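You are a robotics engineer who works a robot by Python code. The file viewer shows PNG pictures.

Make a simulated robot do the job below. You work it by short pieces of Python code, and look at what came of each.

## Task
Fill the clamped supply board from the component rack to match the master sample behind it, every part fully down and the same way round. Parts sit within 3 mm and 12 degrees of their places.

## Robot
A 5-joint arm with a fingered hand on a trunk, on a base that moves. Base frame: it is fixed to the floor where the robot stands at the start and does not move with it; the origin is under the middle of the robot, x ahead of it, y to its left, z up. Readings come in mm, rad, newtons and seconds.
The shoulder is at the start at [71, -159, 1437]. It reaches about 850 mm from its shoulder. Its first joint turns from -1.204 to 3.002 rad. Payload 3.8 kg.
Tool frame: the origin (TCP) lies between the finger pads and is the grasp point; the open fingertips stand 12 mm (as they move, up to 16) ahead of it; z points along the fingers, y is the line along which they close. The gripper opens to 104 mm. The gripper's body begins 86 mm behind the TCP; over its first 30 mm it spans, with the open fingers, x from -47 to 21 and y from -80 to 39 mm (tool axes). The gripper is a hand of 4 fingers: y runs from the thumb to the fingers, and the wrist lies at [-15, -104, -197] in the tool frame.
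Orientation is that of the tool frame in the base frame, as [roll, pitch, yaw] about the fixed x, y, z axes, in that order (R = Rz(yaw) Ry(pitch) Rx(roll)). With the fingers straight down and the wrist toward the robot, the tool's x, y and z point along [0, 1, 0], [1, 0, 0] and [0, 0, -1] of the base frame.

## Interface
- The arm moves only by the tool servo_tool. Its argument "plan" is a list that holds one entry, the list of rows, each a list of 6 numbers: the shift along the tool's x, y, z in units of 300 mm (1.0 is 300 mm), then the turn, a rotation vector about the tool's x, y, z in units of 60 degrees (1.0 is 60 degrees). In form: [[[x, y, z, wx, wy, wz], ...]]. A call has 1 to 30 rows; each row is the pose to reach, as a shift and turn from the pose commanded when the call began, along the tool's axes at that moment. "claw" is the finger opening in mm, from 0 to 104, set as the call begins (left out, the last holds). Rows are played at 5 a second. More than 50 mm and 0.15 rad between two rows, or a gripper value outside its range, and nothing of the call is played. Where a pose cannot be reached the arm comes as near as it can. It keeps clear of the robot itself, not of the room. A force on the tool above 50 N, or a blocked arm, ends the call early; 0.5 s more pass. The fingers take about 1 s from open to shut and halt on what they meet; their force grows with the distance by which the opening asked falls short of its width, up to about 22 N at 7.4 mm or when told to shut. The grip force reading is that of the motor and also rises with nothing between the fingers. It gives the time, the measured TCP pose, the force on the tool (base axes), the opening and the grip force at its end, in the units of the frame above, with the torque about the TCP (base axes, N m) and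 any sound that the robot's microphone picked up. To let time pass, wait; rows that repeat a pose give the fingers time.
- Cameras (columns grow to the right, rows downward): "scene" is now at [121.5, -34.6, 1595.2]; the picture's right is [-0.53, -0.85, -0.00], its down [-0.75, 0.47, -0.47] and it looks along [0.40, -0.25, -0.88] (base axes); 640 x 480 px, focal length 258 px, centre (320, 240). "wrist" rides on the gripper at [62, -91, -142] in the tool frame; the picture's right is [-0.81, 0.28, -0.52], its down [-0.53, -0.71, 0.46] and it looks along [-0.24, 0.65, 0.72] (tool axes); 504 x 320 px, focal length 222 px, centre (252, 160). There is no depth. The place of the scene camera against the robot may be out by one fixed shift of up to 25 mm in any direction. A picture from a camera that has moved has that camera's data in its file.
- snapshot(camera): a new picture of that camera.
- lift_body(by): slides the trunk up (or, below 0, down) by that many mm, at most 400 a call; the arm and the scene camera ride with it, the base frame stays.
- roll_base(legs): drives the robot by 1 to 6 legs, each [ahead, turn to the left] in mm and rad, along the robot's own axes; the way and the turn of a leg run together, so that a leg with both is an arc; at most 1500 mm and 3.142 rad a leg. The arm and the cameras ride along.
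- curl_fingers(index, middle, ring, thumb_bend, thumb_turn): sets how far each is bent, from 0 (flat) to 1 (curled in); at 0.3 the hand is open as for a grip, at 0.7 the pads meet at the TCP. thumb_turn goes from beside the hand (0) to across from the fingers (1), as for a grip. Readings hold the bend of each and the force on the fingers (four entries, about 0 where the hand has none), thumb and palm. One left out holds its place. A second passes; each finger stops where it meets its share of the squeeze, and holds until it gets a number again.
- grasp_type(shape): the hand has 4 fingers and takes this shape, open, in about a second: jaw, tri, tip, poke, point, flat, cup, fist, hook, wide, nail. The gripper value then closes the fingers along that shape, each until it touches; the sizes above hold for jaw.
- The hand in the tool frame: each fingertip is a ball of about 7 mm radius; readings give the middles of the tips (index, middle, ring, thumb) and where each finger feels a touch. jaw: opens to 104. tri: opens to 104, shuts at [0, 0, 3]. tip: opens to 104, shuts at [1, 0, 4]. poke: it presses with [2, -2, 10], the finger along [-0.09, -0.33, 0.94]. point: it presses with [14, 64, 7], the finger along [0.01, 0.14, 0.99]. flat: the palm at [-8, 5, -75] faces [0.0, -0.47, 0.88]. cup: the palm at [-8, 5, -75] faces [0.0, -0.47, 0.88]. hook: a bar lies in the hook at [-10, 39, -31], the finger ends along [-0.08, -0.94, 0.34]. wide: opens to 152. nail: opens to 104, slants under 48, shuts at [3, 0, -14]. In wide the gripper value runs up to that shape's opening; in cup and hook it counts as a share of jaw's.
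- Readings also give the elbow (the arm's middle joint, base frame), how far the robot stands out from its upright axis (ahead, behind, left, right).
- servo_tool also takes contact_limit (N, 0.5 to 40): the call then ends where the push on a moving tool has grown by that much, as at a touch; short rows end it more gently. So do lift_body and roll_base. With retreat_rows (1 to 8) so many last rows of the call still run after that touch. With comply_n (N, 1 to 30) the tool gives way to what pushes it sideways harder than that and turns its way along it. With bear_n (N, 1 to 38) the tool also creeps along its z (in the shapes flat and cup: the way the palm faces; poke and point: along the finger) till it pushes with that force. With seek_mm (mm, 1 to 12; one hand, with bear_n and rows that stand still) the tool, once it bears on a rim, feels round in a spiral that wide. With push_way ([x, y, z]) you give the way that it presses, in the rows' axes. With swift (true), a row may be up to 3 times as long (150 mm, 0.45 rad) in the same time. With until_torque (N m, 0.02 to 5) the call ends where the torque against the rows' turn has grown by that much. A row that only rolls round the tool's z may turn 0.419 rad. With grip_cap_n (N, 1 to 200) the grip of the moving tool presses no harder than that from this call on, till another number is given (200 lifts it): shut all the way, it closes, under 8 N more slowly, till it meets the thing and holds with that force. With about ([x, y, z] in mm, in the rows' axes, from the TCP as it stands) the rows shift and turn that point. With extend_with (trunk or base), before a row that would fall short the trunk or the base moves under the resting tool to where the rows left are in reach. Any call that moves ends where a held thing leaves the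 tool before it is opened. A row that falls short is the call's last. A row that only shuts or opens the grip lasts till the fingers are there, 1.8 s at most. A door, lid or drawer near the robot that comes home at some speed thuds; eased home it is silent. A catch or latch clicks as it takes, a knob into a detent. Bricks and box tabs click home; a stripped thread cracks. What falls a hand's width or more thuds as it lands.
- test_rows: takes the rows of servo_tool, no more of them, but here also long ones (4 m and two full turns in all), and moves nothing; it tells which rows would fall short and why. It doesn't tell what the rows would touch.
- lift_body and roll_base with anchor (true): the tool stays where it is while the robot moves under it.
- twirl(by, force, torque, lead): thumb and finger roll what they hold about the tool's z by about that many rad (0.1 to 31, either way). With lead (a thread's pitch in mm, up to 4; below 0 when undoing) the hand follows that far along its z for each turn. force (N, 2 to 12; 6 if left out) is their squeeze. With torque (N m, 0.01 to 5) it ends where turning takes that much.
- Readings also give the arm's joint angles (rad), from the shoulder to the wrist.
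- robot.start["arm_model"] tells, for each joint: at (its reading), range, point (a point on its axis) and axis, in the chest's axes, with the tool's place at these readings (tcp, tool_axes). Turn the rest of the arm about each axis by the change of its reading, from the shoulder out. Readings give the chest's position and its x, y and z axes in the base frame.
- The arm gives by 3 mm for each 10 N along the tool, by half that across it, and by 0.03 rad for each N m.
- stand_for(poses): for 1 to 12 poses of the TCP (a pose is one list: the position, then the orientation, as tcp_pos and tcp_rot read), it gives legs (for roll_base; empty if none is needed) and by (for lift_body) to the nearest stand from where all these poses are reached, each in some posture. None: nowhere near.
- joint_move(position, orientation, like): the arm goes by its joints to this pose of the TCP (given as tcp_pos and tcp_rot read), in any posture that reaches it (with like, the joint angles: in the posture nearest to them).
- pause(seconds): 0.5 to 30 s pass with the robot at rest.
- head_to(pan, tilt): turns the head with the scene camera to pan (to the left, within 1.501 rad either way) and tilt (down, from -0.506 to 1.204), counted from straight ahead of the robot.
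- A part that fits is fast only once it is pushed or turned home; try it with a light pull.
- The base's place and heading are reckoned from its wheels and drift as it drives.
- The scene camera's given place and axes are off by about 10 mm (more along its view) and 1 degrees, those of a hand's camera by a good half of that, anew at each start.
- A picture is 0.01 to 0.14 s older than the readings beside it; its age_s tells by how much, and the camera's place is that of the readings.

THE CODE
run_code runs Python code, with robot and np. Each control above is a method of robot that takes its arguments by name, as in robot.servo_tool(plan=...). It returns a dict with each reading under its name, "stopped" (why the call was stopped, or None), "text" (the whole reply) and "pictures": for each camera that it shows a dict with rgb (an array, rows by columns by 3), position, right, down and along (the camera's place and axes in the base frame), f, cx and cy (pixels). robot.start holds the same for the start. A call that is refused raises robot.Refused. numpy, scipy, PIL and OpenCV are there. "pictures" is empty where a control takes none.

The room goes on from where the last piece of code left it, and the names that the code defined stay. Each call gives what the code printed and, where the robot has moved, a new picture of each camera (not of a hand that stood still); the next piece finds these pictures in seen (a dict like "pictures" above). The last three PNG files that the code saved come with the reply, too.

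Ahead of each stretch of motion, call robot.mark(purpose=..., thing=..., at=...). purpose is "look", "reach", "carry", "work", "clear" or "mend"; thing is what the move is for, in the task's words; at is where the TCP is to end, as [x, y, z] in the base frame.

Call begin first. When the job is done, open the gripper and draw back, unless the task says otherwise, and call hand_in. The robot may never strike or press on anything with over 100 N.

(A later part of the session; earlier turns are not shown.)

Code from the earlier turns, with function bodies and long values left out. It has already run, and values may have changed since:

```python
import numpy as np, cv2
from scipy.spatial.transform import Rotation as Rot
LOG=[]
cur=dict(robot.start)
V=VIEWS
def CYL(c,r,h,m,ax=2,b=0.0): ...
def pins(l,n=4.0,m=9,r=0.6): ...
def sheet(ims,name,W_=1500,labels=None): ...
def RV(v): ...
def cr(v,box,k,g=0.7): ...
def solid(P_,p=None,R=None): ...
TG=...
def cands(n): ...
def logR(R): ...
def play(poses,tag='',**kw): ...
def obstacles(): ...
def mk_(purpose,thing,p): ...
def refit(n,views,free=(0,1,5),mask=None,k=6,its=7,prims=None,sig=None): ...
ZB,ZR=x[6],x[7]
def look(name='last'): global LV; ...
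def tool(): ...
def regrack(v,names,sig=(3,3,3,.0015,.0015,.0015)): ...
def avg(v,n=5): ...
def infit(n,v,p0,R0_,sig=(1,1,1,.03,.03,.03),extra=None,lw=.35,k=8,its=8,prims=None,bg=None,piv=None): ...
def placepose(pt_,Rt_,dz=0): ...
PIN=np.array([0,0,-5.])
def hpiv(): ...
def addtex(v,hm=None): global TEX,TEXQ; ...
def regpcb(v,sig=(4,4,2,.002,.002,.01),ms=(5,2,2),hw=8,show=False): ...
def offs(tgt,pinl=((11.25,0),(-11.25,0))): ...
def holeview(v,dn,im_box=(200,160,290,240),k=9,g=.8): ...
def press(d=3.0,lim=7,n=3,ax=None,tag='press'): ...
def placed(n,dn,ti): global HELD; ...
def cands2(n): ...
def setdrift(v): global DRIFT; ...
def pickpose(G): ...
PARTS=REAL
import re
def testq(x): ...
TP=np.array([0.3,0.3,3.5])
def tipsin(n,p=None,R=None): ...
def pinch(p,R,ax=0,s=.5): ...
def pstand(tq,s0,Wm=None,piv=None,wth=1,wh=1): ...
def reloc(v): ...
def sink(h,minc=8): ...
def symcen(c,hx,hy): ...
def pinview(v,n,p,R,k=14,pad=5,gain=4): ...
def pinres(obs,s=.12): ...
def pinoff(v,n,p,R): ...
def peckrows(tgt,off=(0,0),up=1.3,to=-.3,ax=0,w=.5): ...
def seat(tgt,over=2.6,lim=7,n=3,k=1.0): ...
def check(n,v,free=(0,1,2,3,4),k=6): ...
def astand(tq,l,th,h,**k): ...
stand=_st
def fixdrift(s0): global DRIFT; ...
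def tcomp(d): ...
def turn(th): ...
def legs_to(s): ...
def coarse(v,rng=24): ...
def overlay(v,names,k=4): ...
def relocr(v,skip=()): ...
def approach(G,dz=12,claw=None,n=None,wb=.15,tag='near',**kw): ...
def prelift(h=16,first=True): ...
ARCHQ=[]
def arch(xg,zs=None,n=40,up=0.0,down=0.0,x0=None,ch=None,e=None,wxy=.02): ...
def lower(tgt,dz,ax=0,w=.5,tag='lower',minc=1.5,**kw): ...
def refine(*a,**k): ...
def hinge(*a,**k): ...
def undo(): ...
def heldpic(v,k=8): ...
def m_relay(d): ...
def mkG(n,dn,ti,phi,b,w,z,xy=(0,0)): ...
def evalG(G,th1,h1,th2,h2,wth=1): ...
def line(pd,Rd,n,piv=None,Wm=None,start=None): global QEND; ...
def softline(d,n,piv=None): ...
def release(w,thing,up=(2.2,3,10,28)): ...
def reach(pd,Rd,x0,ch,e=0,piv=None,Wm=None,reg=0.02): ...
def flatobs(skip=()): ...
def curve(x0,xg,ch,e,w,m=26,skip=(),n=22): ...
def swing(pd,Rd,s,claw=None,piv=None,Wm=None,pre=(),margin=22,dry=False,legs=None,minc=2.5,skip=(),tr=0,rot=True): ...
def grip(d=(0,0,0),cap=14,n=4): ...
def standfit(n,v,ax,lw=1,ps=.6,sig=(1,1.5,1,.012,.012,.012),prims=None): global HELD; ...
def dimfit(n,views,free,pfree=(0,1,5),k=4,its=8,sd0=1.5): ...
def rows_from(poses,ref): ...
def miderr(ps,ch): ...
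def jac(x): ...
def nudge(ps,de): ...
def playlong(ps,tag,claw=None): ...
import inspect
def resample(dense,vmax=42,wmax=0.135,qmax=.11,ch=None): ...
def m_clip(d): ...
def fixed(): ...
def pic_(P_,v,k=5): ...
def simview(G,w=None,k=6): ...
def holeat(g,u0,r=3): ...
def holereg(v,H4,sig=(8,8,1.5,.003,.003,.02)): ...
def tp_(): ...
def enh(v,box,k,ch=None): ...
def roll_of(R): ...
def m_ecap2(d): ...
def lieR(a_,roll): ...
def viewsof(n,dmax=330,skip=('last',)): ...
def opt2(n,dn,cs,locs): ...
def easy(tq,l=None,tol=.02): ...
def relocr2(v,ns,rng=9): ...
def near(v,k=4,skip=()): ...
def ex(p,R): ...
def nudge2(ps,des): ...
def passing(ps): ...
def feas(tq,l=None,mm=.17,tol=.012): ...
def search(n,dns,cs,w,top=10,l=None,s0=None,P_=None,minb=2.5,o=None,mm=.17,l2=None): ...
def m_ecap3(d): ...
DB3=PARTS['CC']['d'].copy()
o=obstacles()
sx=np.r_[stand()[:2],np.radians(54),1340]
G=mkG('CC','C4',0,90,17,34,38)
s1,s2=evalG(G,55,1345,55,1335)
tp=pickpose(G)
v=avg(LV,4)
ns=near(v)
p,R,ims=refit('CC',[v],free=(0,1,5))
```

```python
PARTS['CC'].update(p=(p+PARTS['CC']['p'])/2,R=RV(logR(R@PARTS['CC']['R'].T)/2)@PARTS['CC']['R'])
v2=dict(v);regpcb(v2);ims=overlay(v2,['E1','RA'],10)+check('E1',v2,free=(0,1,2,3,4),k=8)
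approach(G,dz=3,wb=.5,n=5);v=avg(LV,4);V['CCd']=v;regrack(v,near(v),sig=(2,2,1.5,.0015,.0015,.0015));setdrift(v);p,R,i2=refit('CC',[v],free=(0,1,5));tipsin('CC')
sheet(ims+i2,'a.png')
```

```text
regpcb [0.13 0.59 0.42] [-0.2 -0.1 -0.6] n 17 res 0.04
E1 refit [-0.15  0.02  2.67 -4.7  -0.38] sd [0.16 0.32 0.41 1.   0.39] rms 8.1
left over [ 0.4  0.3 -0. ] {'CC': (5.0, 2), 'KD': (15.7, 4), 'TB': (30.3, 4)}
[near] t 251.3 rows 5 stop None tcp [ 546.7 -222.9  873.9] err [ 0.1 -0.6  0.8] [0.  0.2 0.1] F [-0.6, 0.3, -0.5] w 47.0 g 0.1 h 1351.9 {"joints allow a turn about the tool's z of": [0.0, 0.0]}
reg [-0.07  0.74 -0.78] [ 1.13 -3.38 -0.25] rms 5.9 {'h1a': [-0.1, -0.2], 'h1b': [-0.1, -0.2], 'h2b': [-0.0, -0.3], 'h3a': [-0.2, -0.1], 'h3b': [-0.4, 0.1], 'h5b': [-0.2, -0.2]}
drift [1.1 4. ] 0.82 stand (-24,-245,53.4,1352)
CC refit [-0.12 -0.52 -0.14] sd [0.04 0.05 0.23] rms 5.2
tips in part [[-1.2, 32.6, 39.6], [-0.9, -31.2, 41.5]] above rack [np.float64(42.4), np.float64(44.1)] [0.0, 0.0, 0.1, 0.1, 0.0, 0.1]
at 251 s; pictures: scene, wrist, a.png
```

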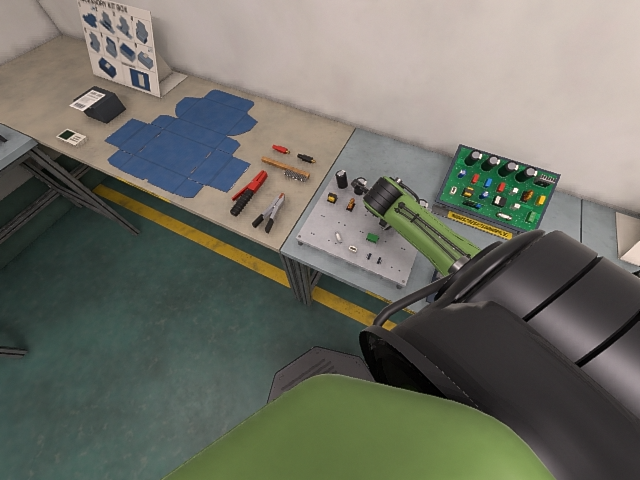

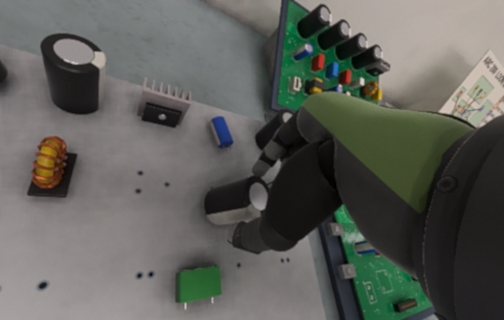

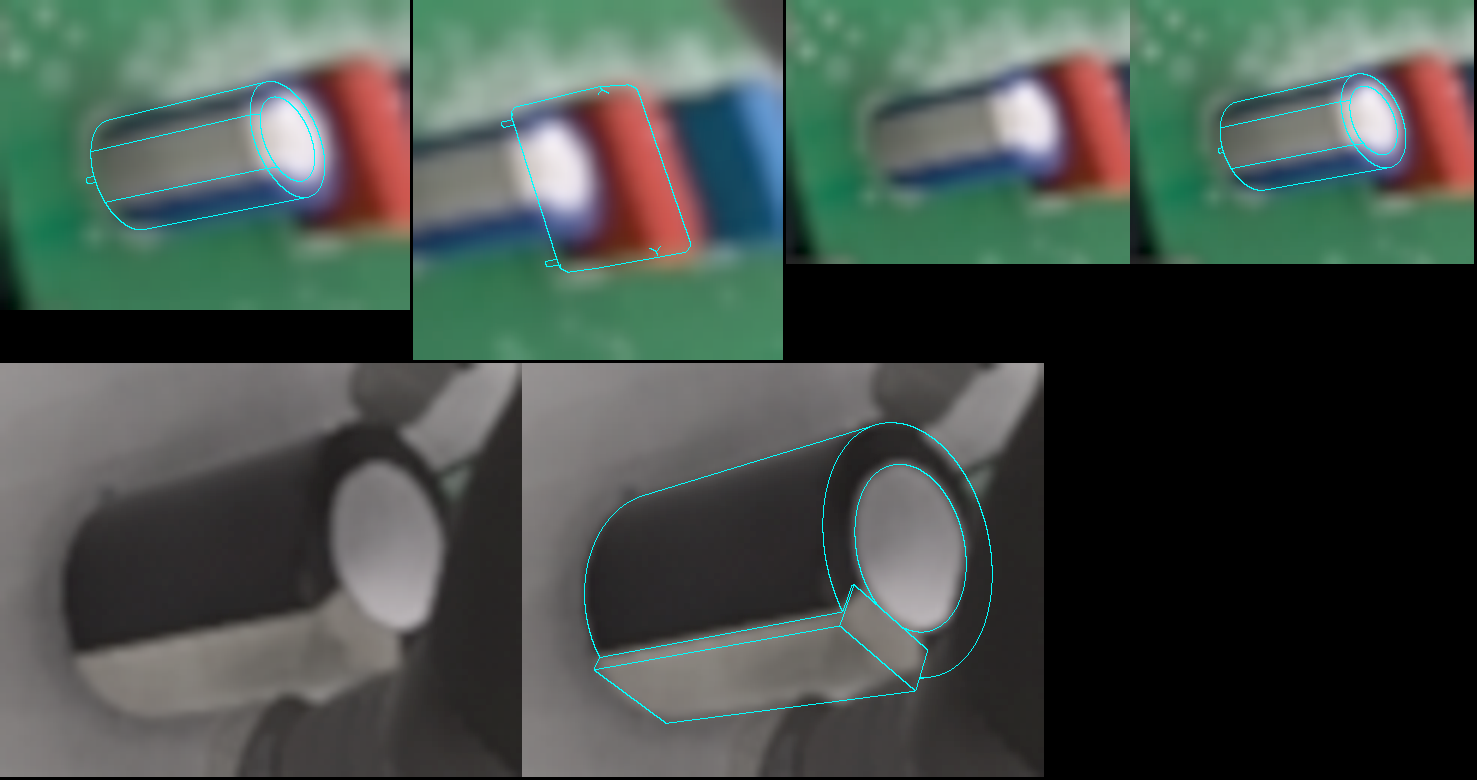

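```python
P_=PARTS['CC'];P_.update(p=p,R=R)
def togo(G):
    P_=PARTS[G['n']];pt,Rt=tool();return P_['p']+P_['R']@G['c']-(pt+Rt@(TP+[0.3,.3,0]))
d_=togo(G);print(d_);r=grip(d=d_,n=6);v=avg(LV,5);V['CCg']=v;print(cur['touch'])
pt,Rt=tool();p,R,im=infit('CC',v,Rt.T@(P_['p']-pt),Rt.T@P_['R'],sig=(1.5,1.5,1.5,.04,.04,.06),extra=lambda p,R:pinch(p,R,1,.5),lw=1);HELD=dict(n='CC',p=p,R=R);print(tp_(),np.degrees(logR(G['Rg']@R)).round(1),(pt+Rt@p)[2]-ZR,p+R@PIN)
sheet([im],'a.png')
```

```text
[-1.02 -0.95 -3.02]
[close] t 253.0 rows 6 stop None tcp [ 544.4 -224.   870. ] err [-1.6 -1.1 -0.1] [ 0.1  0.  -0. ] F [-0.1, 0.0, 0.3] w 29.6 g 14.4 h 1351.9 {'mean force': [0.32, -0.24, 0.39], 'touch': [[0.2, 15.5, 3.8], None, None, [1.3, -18.2, 2.4]], "joints allow a turn about the tool's z of": [0.0, 0.0]}
[12.0, 0.1, 0.0, 0.0, 11.7, 0.0] [[0.2, 19.3, 4.4], [-0.1, -22.5, 3.3]]
[[0.2, 15.5, 3.8], None, None, [1.3, -18.2, 2.4]]
CC infit [-0.84 -1.65 -0.01  0.97 -1.14  5.88] sd [0.1  0.16 0.23 0.21 0.17 0.32] rms 4.8
[array([-0.8, 20.6, 37. ]), array([  3.6, -20.9,  39.1])] [ 1.4 -2.1 -5.9] 3.78492828577771 [12.4   0.96 45.06]
at 253 s; pictures: scene, wrist, a.png
```

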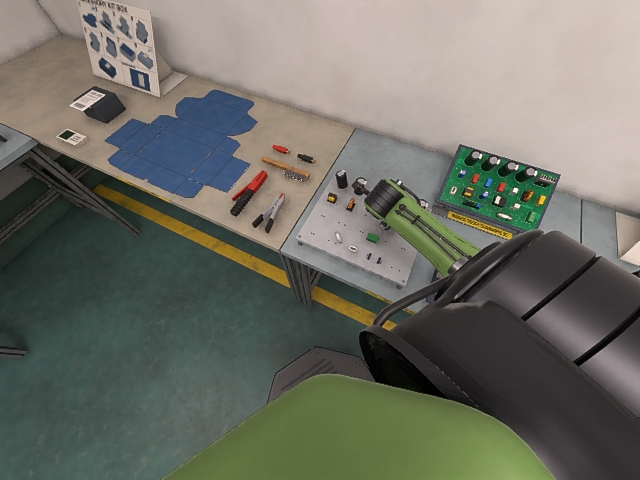

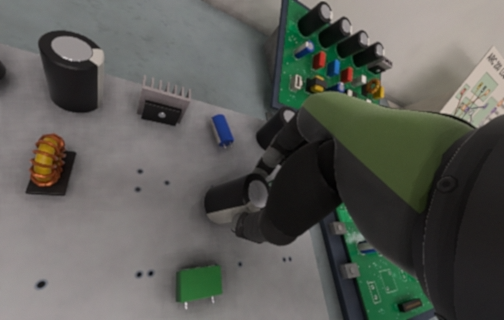

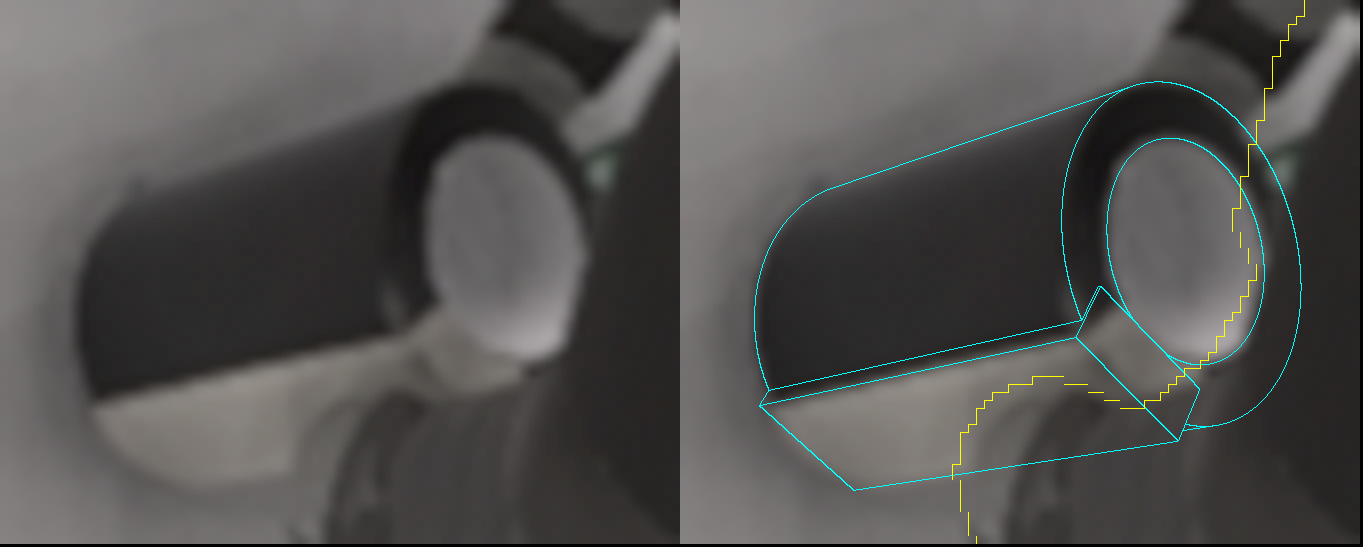

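```python
def m_ecap4(d):
    r,h,ri,sa,pit=d[:5];tn=np.tan(sa/r)
    def m(X,n):
        s=(np.abs(X[:,0])<-X[:,1]*tn);top=n[:,2]>.5;disc=top&(np.hypot(X[:,0],X[:,1])<ri)
        return np.where(disc,1,np.where(s&(n[:,2]>-.5),2,0))
    return [CYL((0,0,h/2),r,h,m)]+pins([(0,pit/2),(0,-pit/2)])
PARTS['CB'].update(mk=m_ecap4,d=np.array([16.9,50,11.3,8,10.]));PARTS['CC'].update(mk=m_ecap4,d=np.array([16.9,50,11.3,8,10.]))
H_=HELD;HELD=None
ims=dimfit('CC',['FBh','r2','E1d','r1','CCh','CCd'],[0,1,2,3],pfree=(0,1,2,3,4,5),k=4,sd0=1);print(PARTS['CC']['p'],np.degrees(Rot.from_matrix(PARTS['CC']['R']).as_euler('xyz')));HELD=H_
P_=PARTS['CC'];p,R,im=infit('CC',v,Rt.T@(P_['p']-pt),Rt.T@P_['R'],sig=(1.5,1.5,1.5,.04,.04,.06),extra=lambda p,R:pinch(p,R,1,.5),lw=1);HELD=dict(n='CC',p=p,R=R);print(tp_(),np.degrees(logR(G['Rg']@R)).round(1),(pt+Rt@p)[2]-ZR,p+R@PIN)
sheet(ims+[im],'a.png')
```

```text
CC pose [-0.36  1.17  1.48  0.   -0.    0.03] d [17.1 49.  11.1  8.8 10. ] rms 5.8
[ 552.33 -212.44  831.64] [  -0.04   16.71 -120.62]
CC infit [-1.5  -1.87 -0.36 -0.55 -1.44  0.99] sd [0.09 0.17 0.24 0.21 0.17 0.35] rms 4.7
[array([ 2.3, 21.5, 35.4]), array([  1.8, -20.3,  37.2])] [ 0.9 -2.2  0.8] 5.577849184730553 [12.58 -0.31 43.28]
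at 253 s; pictures: a.png
```

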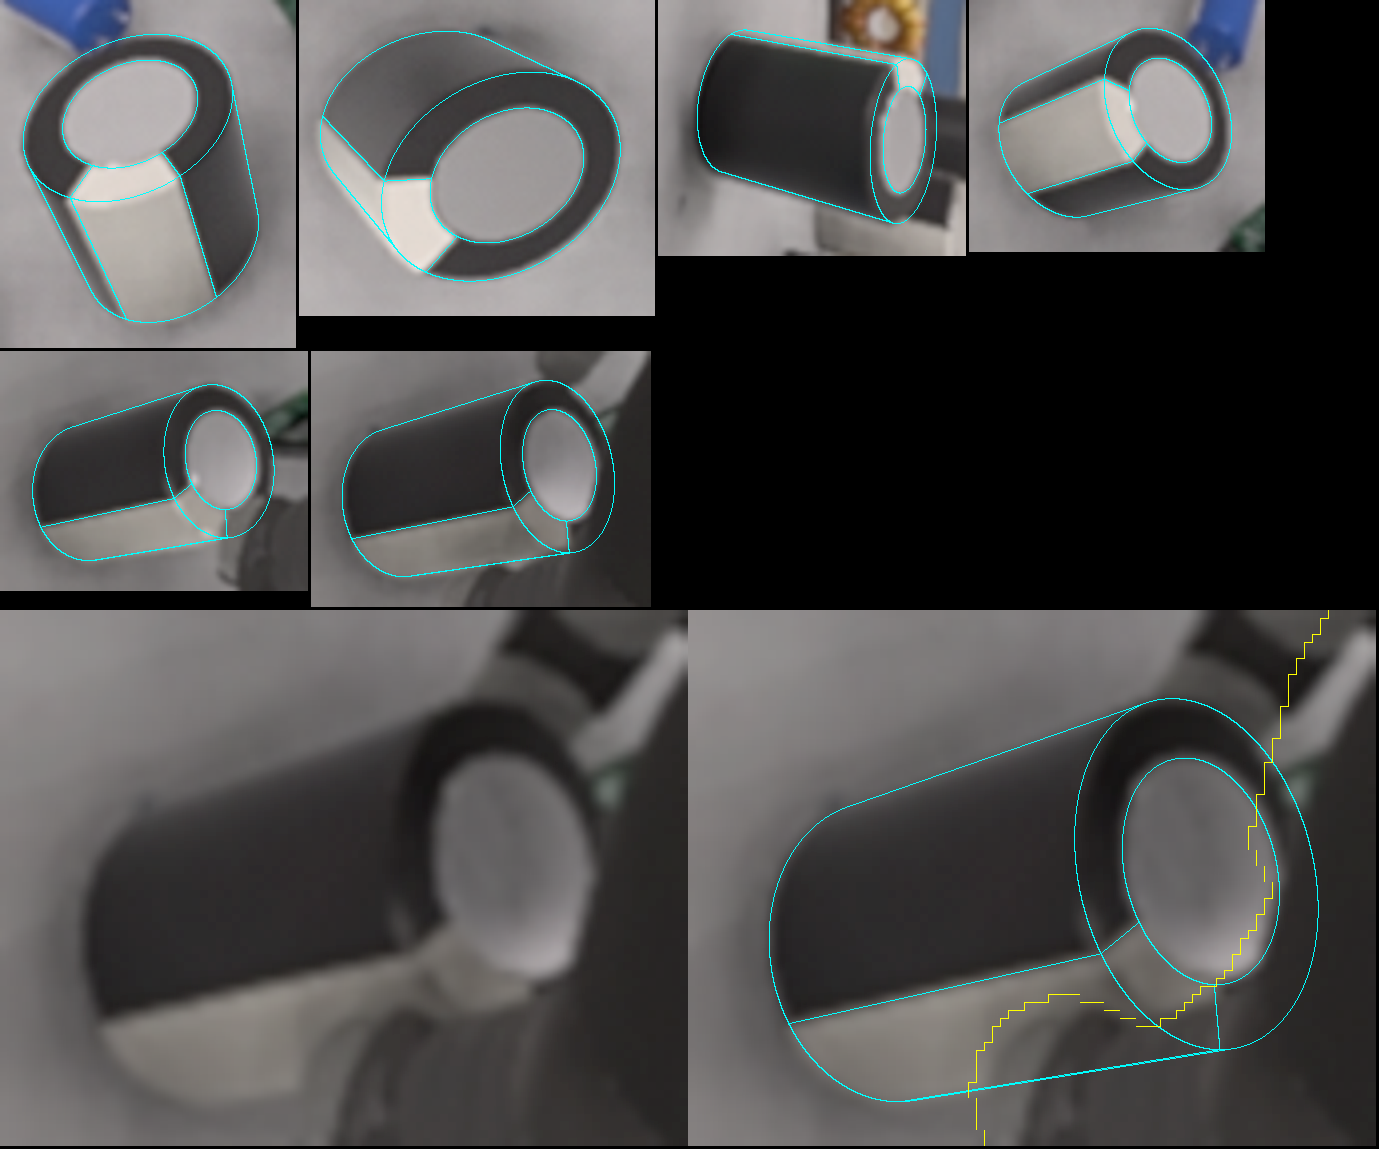

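```python
DB4=np.array([17.1,49.6,11.1,8.8,10.])
for n in('CA','CB','CC','CD'):PARTS[n].update(mk=m_ecap4,d=DB4.copy())
HELD['p']=HELD['p']-HELD['R'][:,2]*.6;HC0=dict(HELD);CP_=((0,5),(0,-5))
tgt=TG['C4'][0];tq=placepose(*tgt,3);s2=pstand(tq,(np.degrees(stand()[2]),1340),piv=hpiv(),wth=300)
th=placepose(*tgt,28);pre=prelift(22);swing(*th,s2,piv=hpiv(),pre=pre,rot=False,dry=True);print(np.round(ARCHQ[::6],2),[round(float(jac(x)),3) for x in ARCHQ[::6]])
```

```text
stand (-24,-245,53.4,1335) [-0.98  1.07  0.59  1.12  0.48] [-0. -0. -0.]
swing raise 0 q [-0.99  1.1   0.53  1.25  0.52] sweep {'WB': (38.7, 0), 'pcb': (39.6, 0), 'table': (49.6, 0)} path {'KD': (20.9, 39), 'TB': (24.9, 26), 'rack': (26.1, 39)} rows 29
[[-0.16  0.66  1.9  -1.76  1.59]
 [-0.28  0.79  1.94 -1.43  1.52]
 [-0.42  0.94  1.91 -0.95  1.46]
 [-0.57  1.07  1.82 -0.43  1.41]
 [-0.69  1.17  1.69  0.05  1.37]
 [-0.78  1.24  1.53  0.45  1.33]
 [-0.84  1.27  1.35  0.73  1.27]
 [-0.88  1.26  1.16  0.91  1.18]
 [-0.9   1.22  0.96  1.01  1.03]
 [-0.93  1.16  0.74  1.11  0.8 ]] [0.143, 0.112, 0.084, 0.096, 0.123, 0.133, 0.143, 0.147, 0.144, 0.136]
at 253 s; pictures: none, as the robot has not moved
```

```python
mk_('carry','big black capacitor',placepose(*tgt)[0]);swing(*th,s2,piv=hpiv(),pre=pre,rot=False)
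v=avg(LV,6);reloc(v);V['CCp0']=v;offs(tgt,CP_);print(cur['finger forces'],cur['fingertips'],cur['touch'])
im0=heldpic(v,7);im=refine(v,s=.8,sr=.04,use_pins=False,ps=.4,ax=1);offs(tgt,CP_);print(tp_(),hpiv())
sheet([holeview(v,'C4',(160,150,300,260),5),im0,im],'a.png')
```

```text
swing raise 0 q [-0.99  1.1   0.53  1.25  0.52] sweep {'WB': (38.7, 0), 'pcb': (39.6, 0), 'table': (49.6, 0)} path {'KD': (20.9, 39), 'TB': (24.9, 26), 'rack': (26.1, 39)} rows 29
nudge ['5/4', '0/4', '5/4', '20/8', '25/10']
[swing] t 260.0 rows 29 stop None tcp [ 528.8 -617.5  885.1] err [-1.6  2.3 -0.1] [-0.1  0.5 -0. ] F [-0.5, -0.7, -0.6] w 29.0 g 14.3 h 1351.9 {'touch': [[-0.1, 15.2, 3.9], None, None, [0.7, -18.0, 2.2]], "joints allow a turn about the tool's z of": [0.0, 0.0]}
regpcb [ 1.73 -0.1  -0.32] [ 2.3 -1.   0.4] n 539 res 0.06
drift [1.7 3.5] 0.89 stand (-22,-246,53.5,1352)
leads vs holes (part axes) [[-1.13, 1.8, 39.66], [-0.79, 1.81, 39.43]] tilt/yaw [1.3 3.7 1.9]
[12.0, 0.1, 0.0, 0.0, 11.8, 0.0] [[0.2, 19.3, 4.4], [-9.0, -2.7, -58.9], [-24.2, -4.1, -65.8], [0.2, -23.6, 3.4]] [[-0.1, 15.2, 3.9], None, None, [0.7, -18.0, 2.2]]
pins [] CC infit [ 0.84 -0.33 -0.64 -0.43 -1.61 -0.28] sd [0.08 0.13 0.18 0.18 0.15 0.25] rms 5.3
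leads vs holes (part axes) [[-0.92, 1.72, 40.04], [-0.52, 1.73, 39.75]] tilt/yaw [1.6 2.1 2.3]
[array([ 3.4, 21.8, 35.5]), array([  2.3, -21.1,  37.4])] [12.43 -0.38 43.56]
at 260 s; pictures: scene, wrist, a.png
```

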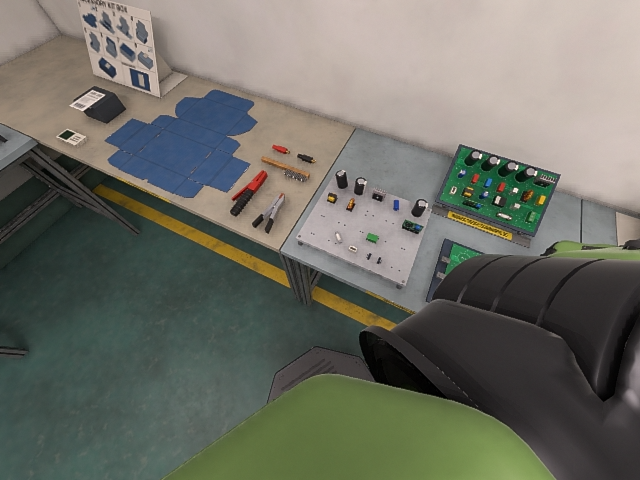

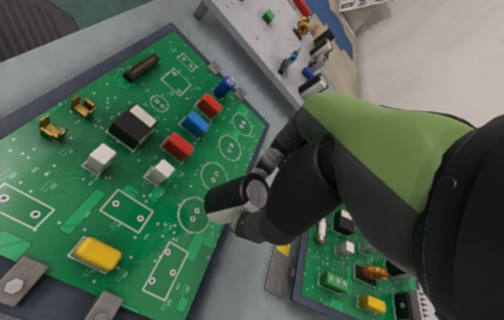

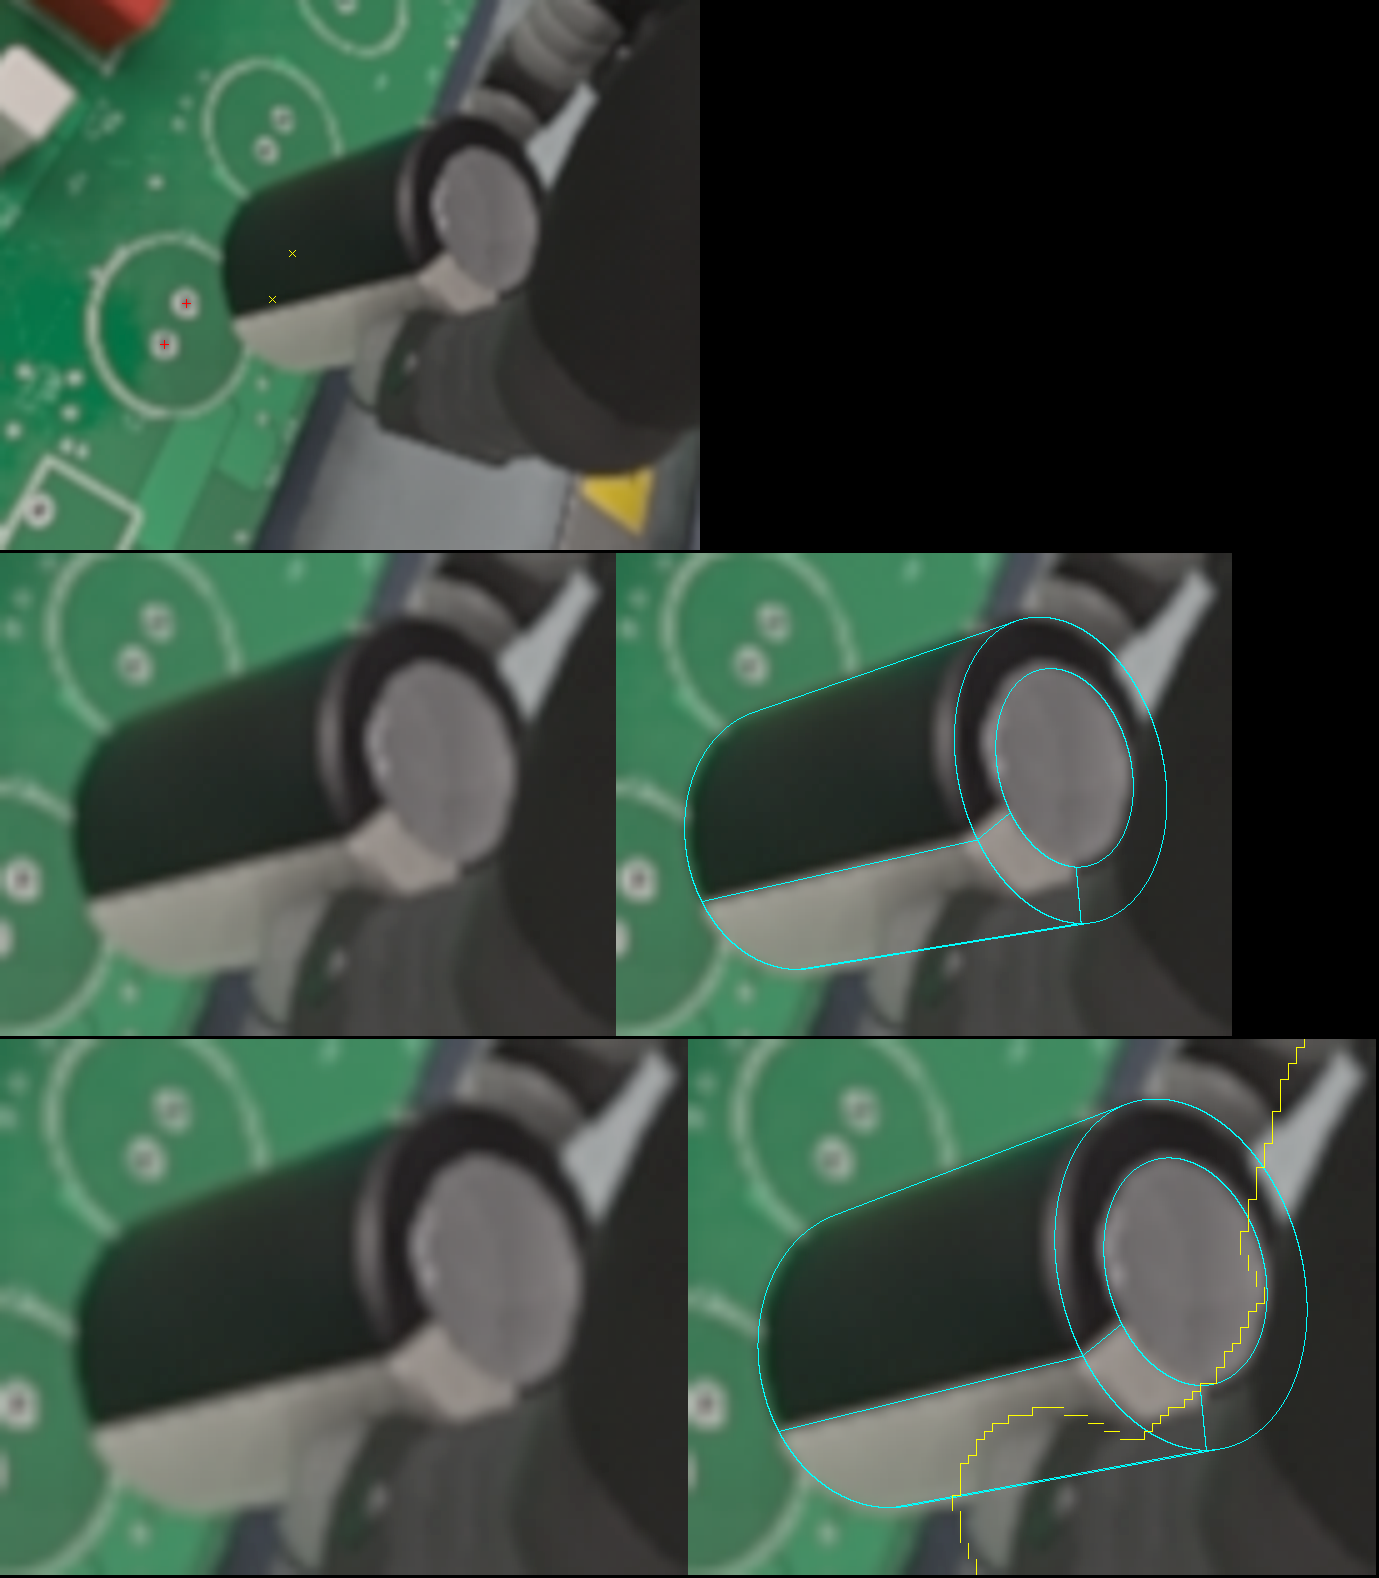

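```python
ims=overlay(v,['WB','WA','E1'],8);refit('WB',[v],free=(0,1,2),sig=[1,1,2,1,1,1]);addtex(v)
s2=pstand(placepose(*tgt,3),(np.degrees(stand()[2]),1340),piv=hpiv(),wth=300);sink(s2[3]);r=lower(tgt,10,ax=1,w=.7)
v=avg(LV,5);regpcb(v);setdrift(v);V['CCp']=v;im=refine(v,s=.5,sr=.02,use_pins=False,ps=.4,ax=1);offs(tgt,CP_);print(tp_(),hpiv())
sheet(ims+[holeview(v,'C4',(180,160,290,250),6),im],'a.png')
```

```text
WB refit [-0.43 -0.85  1.88] sd [0.08 0.12 0.23] rms 6.8
stand (-22,-246,53.5,1331) [-1.    1.08  0.61  1.12  0.51] [-0. -0. -0.]
sink -20 {'pcb': (19.3, 11), 'table': (29.3, 11), 'WB': (31.9, 11)}
lift -20.5 None stand (-24,-245,53.5,1331) tcp [ 529.9 -616.5  865.6]
residual turn [0.2 0.6 0.1]
{'pcb': (5.0, 2), 'table': (15.0, 2), 'WB': (31.5, 0)}
[lower] t 261.8 rows 3 stop None tcp [ 530.4 -616.5  849.3] err [ 0.2  1.5 -0.9] [0.2 0.1 0.3] F [-0.5, 0.1, -1.0] w 28.6 g 14.1 h 1330.9 {'touch': [[0.1, 16.2, 3.5], None, None, [-0.4, -18.6, 1.9]], "joints allow a turn about the tool's z of": [0.0, 0.0]}
regpcb [ 0.13 -1.16 -0.04] [ 0.9 -0.4 -0.6] n 639 res 0.05
drift [2.  2.2] 0.85 stand (-23,-246,53.4,1331)
pins [] CC infit [-0.55  0.   -0.03  0.77 -0.3  -1.05] sd [0.08 0.13 0.18 0.18 0.17 0.27] rms 5.2
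leads vs holes (part axes) [[1.03, -0.16, 4.31], [1.25, -0.16, 4.4]] tilt/yaw [-0.5  0.4  1.2]
[array([ 3.2, 21.8, 35.7]), array([  2.6, -19.7,  37.8])] [11.65 -1.14 43.58]
at 262 s; pictures: scene, wrist, a.png
```

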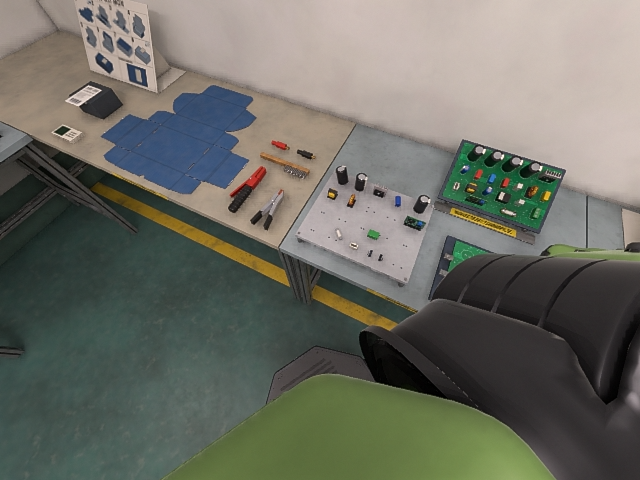

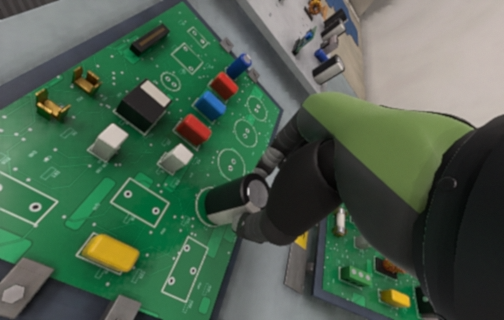

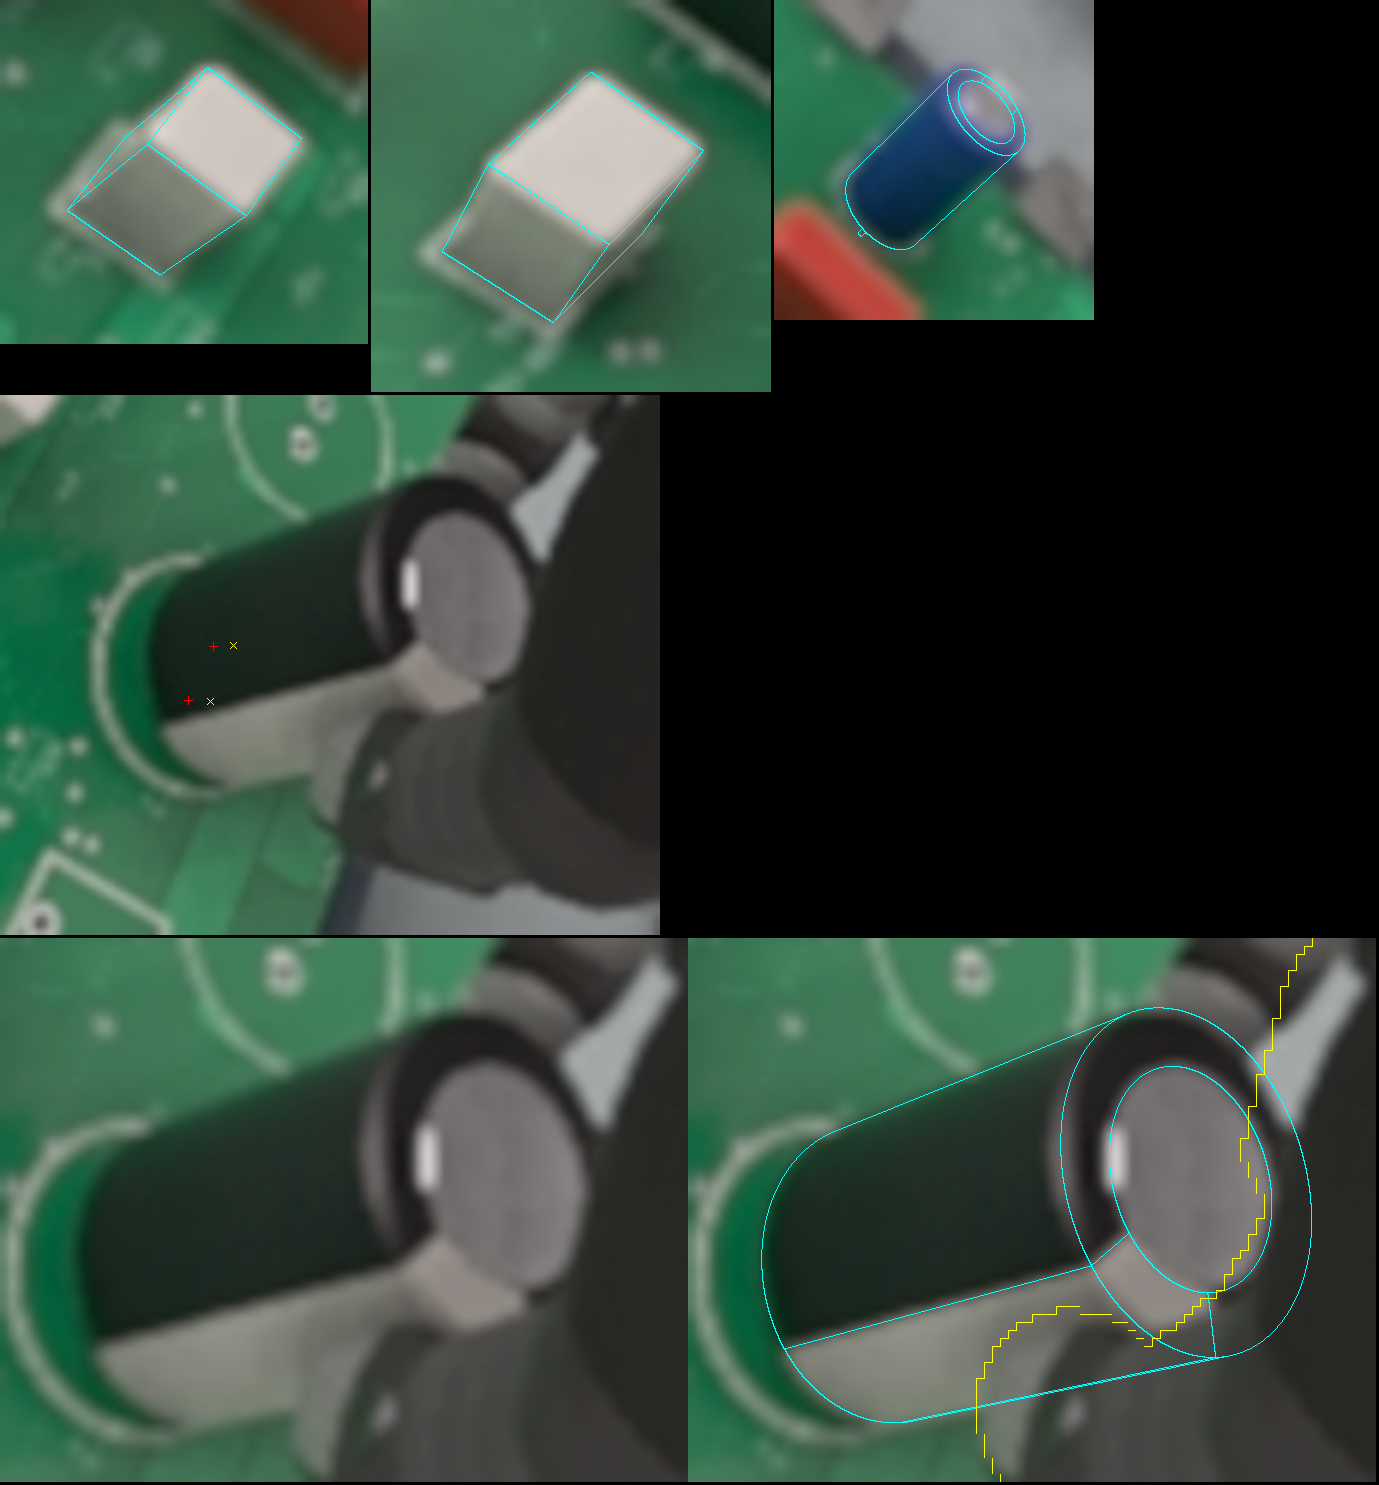

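```python
ps=peckrows(tgt,up=1.6,ax=1,w=.8);r=play(ps,'peck',contact_limit=2.5);v=avg(LV,4);regpcb(v);im=refine(v,s=.7,sr=.02,use_pins=False,ps=.4,ax=1);offs(tgt,CP_);print(cur['finger forces'],cur['ft_torque'],tp_(),hpiv())
sheet([holeview(v,'C4',(180,160,290,250),6),im],'a.png')
```

```text
residual turn [-0.4 -0.7 -0.1]
[peck] t 263.1 rows 5 stop None tcp [ 528.5 -619.9  840.9] err [-0.1 -2.5  1.1] [-0.2 -0.1 -0.1] F [0.5, 1.0, 2.3] w 28.6 g 13.7 h 1331.0 {'touch': [[0.7, 15.8, 3.4], None, None, [1.3, -17.3, 1.8]], "joints allow a turn about the tool's z of": [0.0, 0.0]}
regpcb [ 0.55  0.83 -0.48] [2.2 0.3 1.4] n 659 res 0.06
pins [] CC infit [ 0.3   0.42 -0.25 -0.67  0.55 -0.04] sd [0.07 0.13 0.18 0.17 0.12 0.23] rms 5.3
leads vs holes (part axes) [[-0.27, -0.42, -4.35], [-0.27, -0.41, -4.38]] tilt/yaw [ 0.2 -0.3  0. ]
[12.6, 0.1, 0.0, 0.1, 11.3, 0.0] [0.07, -0.01, 0.0] [array([ 3.6, 21.4, 35.3]), array([  2.1, -20.6,  37.5])] [12.33 -0.27 43.23]
at 263 s; pictures: scene, wrist, a.png
```

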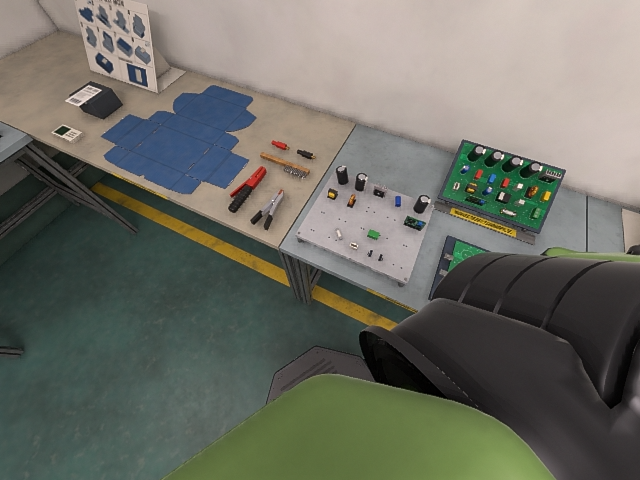

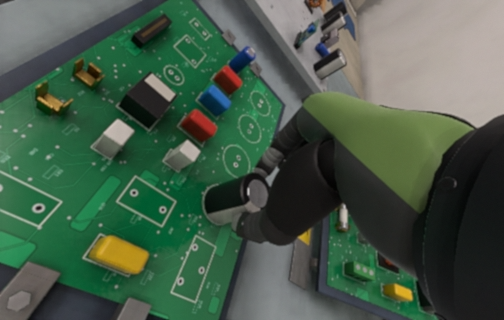

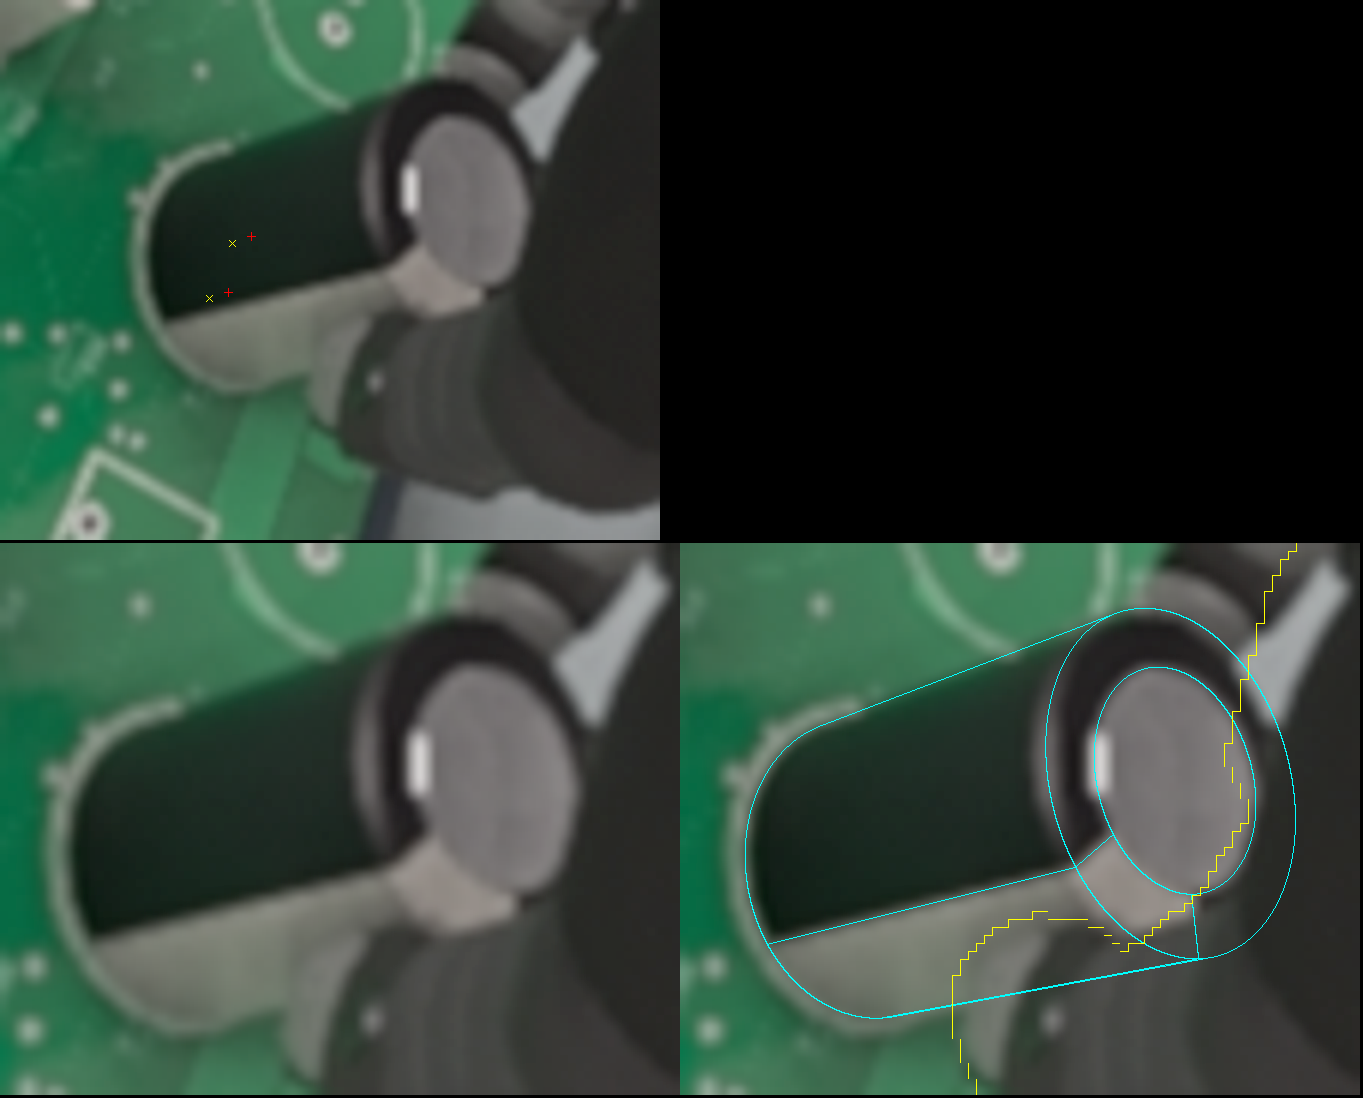

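```python
mk_('work','big black capacitor',tool()[0]-[0,0,1]);r=press(3,4.5);assert r['stopped']
placed('CC','C4',0);release(44,'big black capacitor',up=(1.5,2.5,12,34));v=avg(LV,4);regpcb(v);setdrift(v);V['CCc']=v
sheet(check('CC',v,k=6,free=(0,1,2,3,4,5))+overlay(v,['CC'],6),'a.png');addtex(v)
```

```text
[press] t 264.3 rows 3 stop stopped in row 3: the force on the tool changed by as much as was asked; the commanded pose now lies on the row's line, as far along as the tool got tcp [ 528.4 -620.4  841.5] err [-0.1 -1.9  3.9] [ 0.2 -0.   0.1] F [0.3, 0.8, 3.2] w 28.5 g 14.1 h 1330.9 {'touch': [[0.4, 15.5, 3.9], None, None, [1.3, -18.0, 1.2]], "joints allow a turn about the tool's z of": [0.0, 0.0], 'heard': 'snap', 'stopped in row 3': "the force on the tool changed by as much as was asked; the commanded pose now lies on the row's line, as far along as the tool got"}
[release] t 265.6 rows 4 stop None tcp [ 529.3 -620.   874.5] err [ 0.5  0.6 -1. ] [-0.1  0.1 -0.1] F [0.1, -0.2, 0.5] w 45.2 g 0.1 h 1330.9 {"joints allow a turn about the tool's z of": [0.0, 0.0]}
regpcb [ 1.22  0.67 -0.52] [ 1.  -0.4  0.9] n 526 res 0.05
drift [2.6 1.7] 0.89 stand (-23,-247,53.5,1331)
CC refit [-0.26 -0.37  1.12  0.07 -0.28 -0.98] sd [0.09 0.1  0.15 0.15 0.12 0.22] rms 6.0
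at 266 s; pictures: scene, wrist, a.png
```

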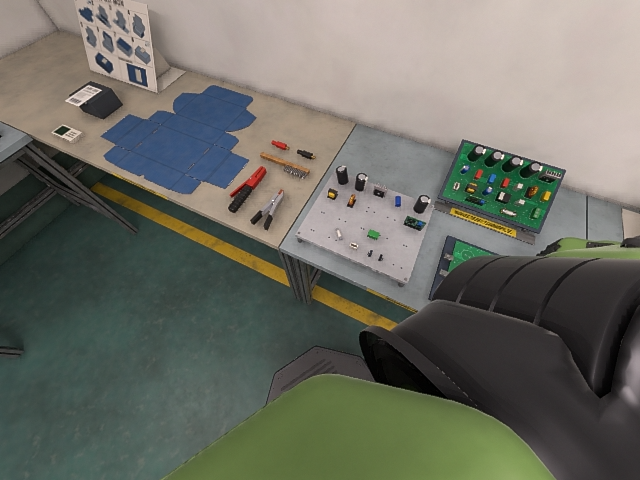

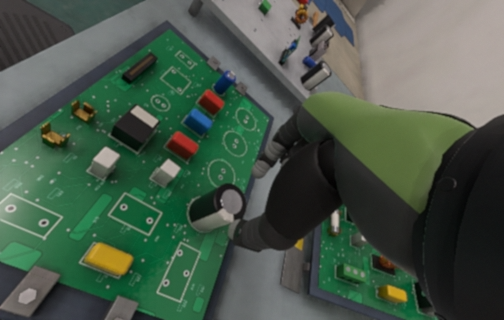

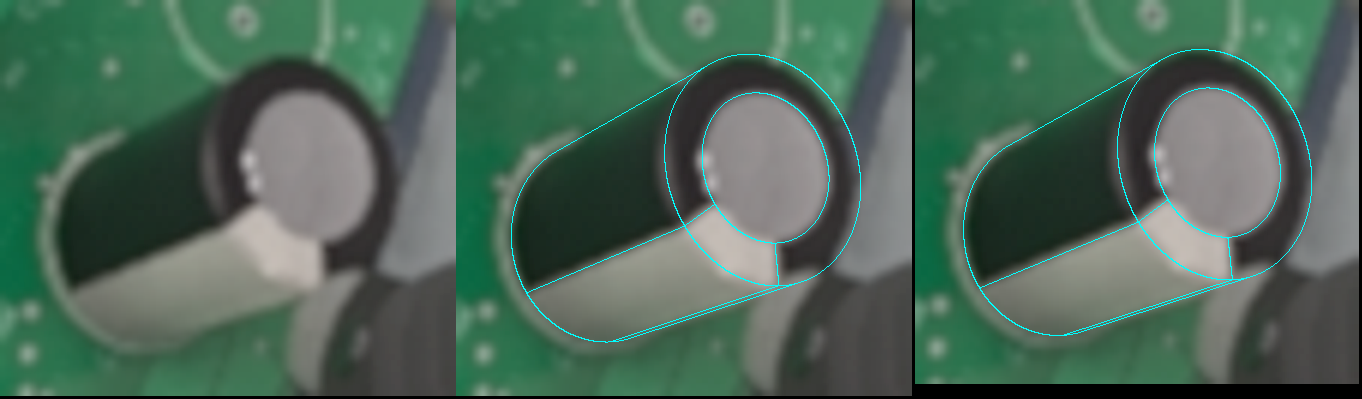

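```python
print(LOG[-2][0] if LOG else None, [type(a) for a in LOG[-1]])
for L in LOG:
    t=' '.join(str(a) for a in L if isinstance(a,str));r_=[a for a in L if isinstance(a,dict)]
    txt=r_[0].get('text','') if r_ else t
    if 'heard' in txt or L[0] in('press','seat','peck'):
        g=lambda k:(re.search(k+r': (.*)',txt) or [0,''])[1]
        print(str(L[0])[:10],g('time_s'),g('tcp_pos'),g('contact_force'),'|',g('heard'),'|','stopped' in txt)
```

```text
press [<class 'str'>, <class 'dict'>]
peck 37.1 [478.4, -523.0, 815.7] [0.7, 0.2, 1.3] |  | False
press 38.0 [478.7, -522.8, 813.9] [1.0, -0.5, 6.3] |  | False
peck 78.9 [465.1, -677.1, 815.4] [0.1, -0.7, 1.7] |  | False
seat 80.0 [464.9, -678.9, 815.5] [-1.2, -1.5, 4.6] |  | False
peck 108.2 [467.9, -578.1, 815.2] [-0.8, -0.9, -1.2] |  | False
press 109.0 [467.4, -578.5, 814.1] [0.2, -1.0, 5.2] |  | False
peck 133.6 [419.7, -585.7, 817.7] [0.0, 0.5, -0.8] |  | True
press 134.6 [420.6, -585.2, 814.5] [1.3, 0.6, 5.5] |  | False
peck 157.6 [416.4, -627.8, 823.0] [1.1, 1.2, 0.7] |  | False
press 159.2 [417.4, -629.0, 820.7] [1.0, 1.1, 7.2] |  | True
peck 180.0 [473.6, -494.7, 815.7] [0.6, 0.1, 0.8] |  | False
press 181.3 [473.2, -495.2, 813.7] [0.5, -0.6, 2.8] |  | True
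peck 210.1 [460.3, -620.1, 823.3] [0.2, 0.6, 0.2] |  | False
press 211.3 [462.0, -617.7, 822.0] [-0.9, 0.6, 3.0] |  | True
peck 234.3 [472.8, -459.3, 828.8] [-0.8, 0.6, 2.4] |  | True
press 235.5 [474.8, -456.7, 826.3] [-0.6, 1.4, 1.6] |  | True
peck 263.1 [516.8, -629.9, 840.6] [0.5, 1.0, 2.3] |  | False
press 264.3 [517.3, -629.7, 840.7] [0.3, 0.8, 3.2] | snap | True
at 266 s; pictures: none, as the robot has not moved
```

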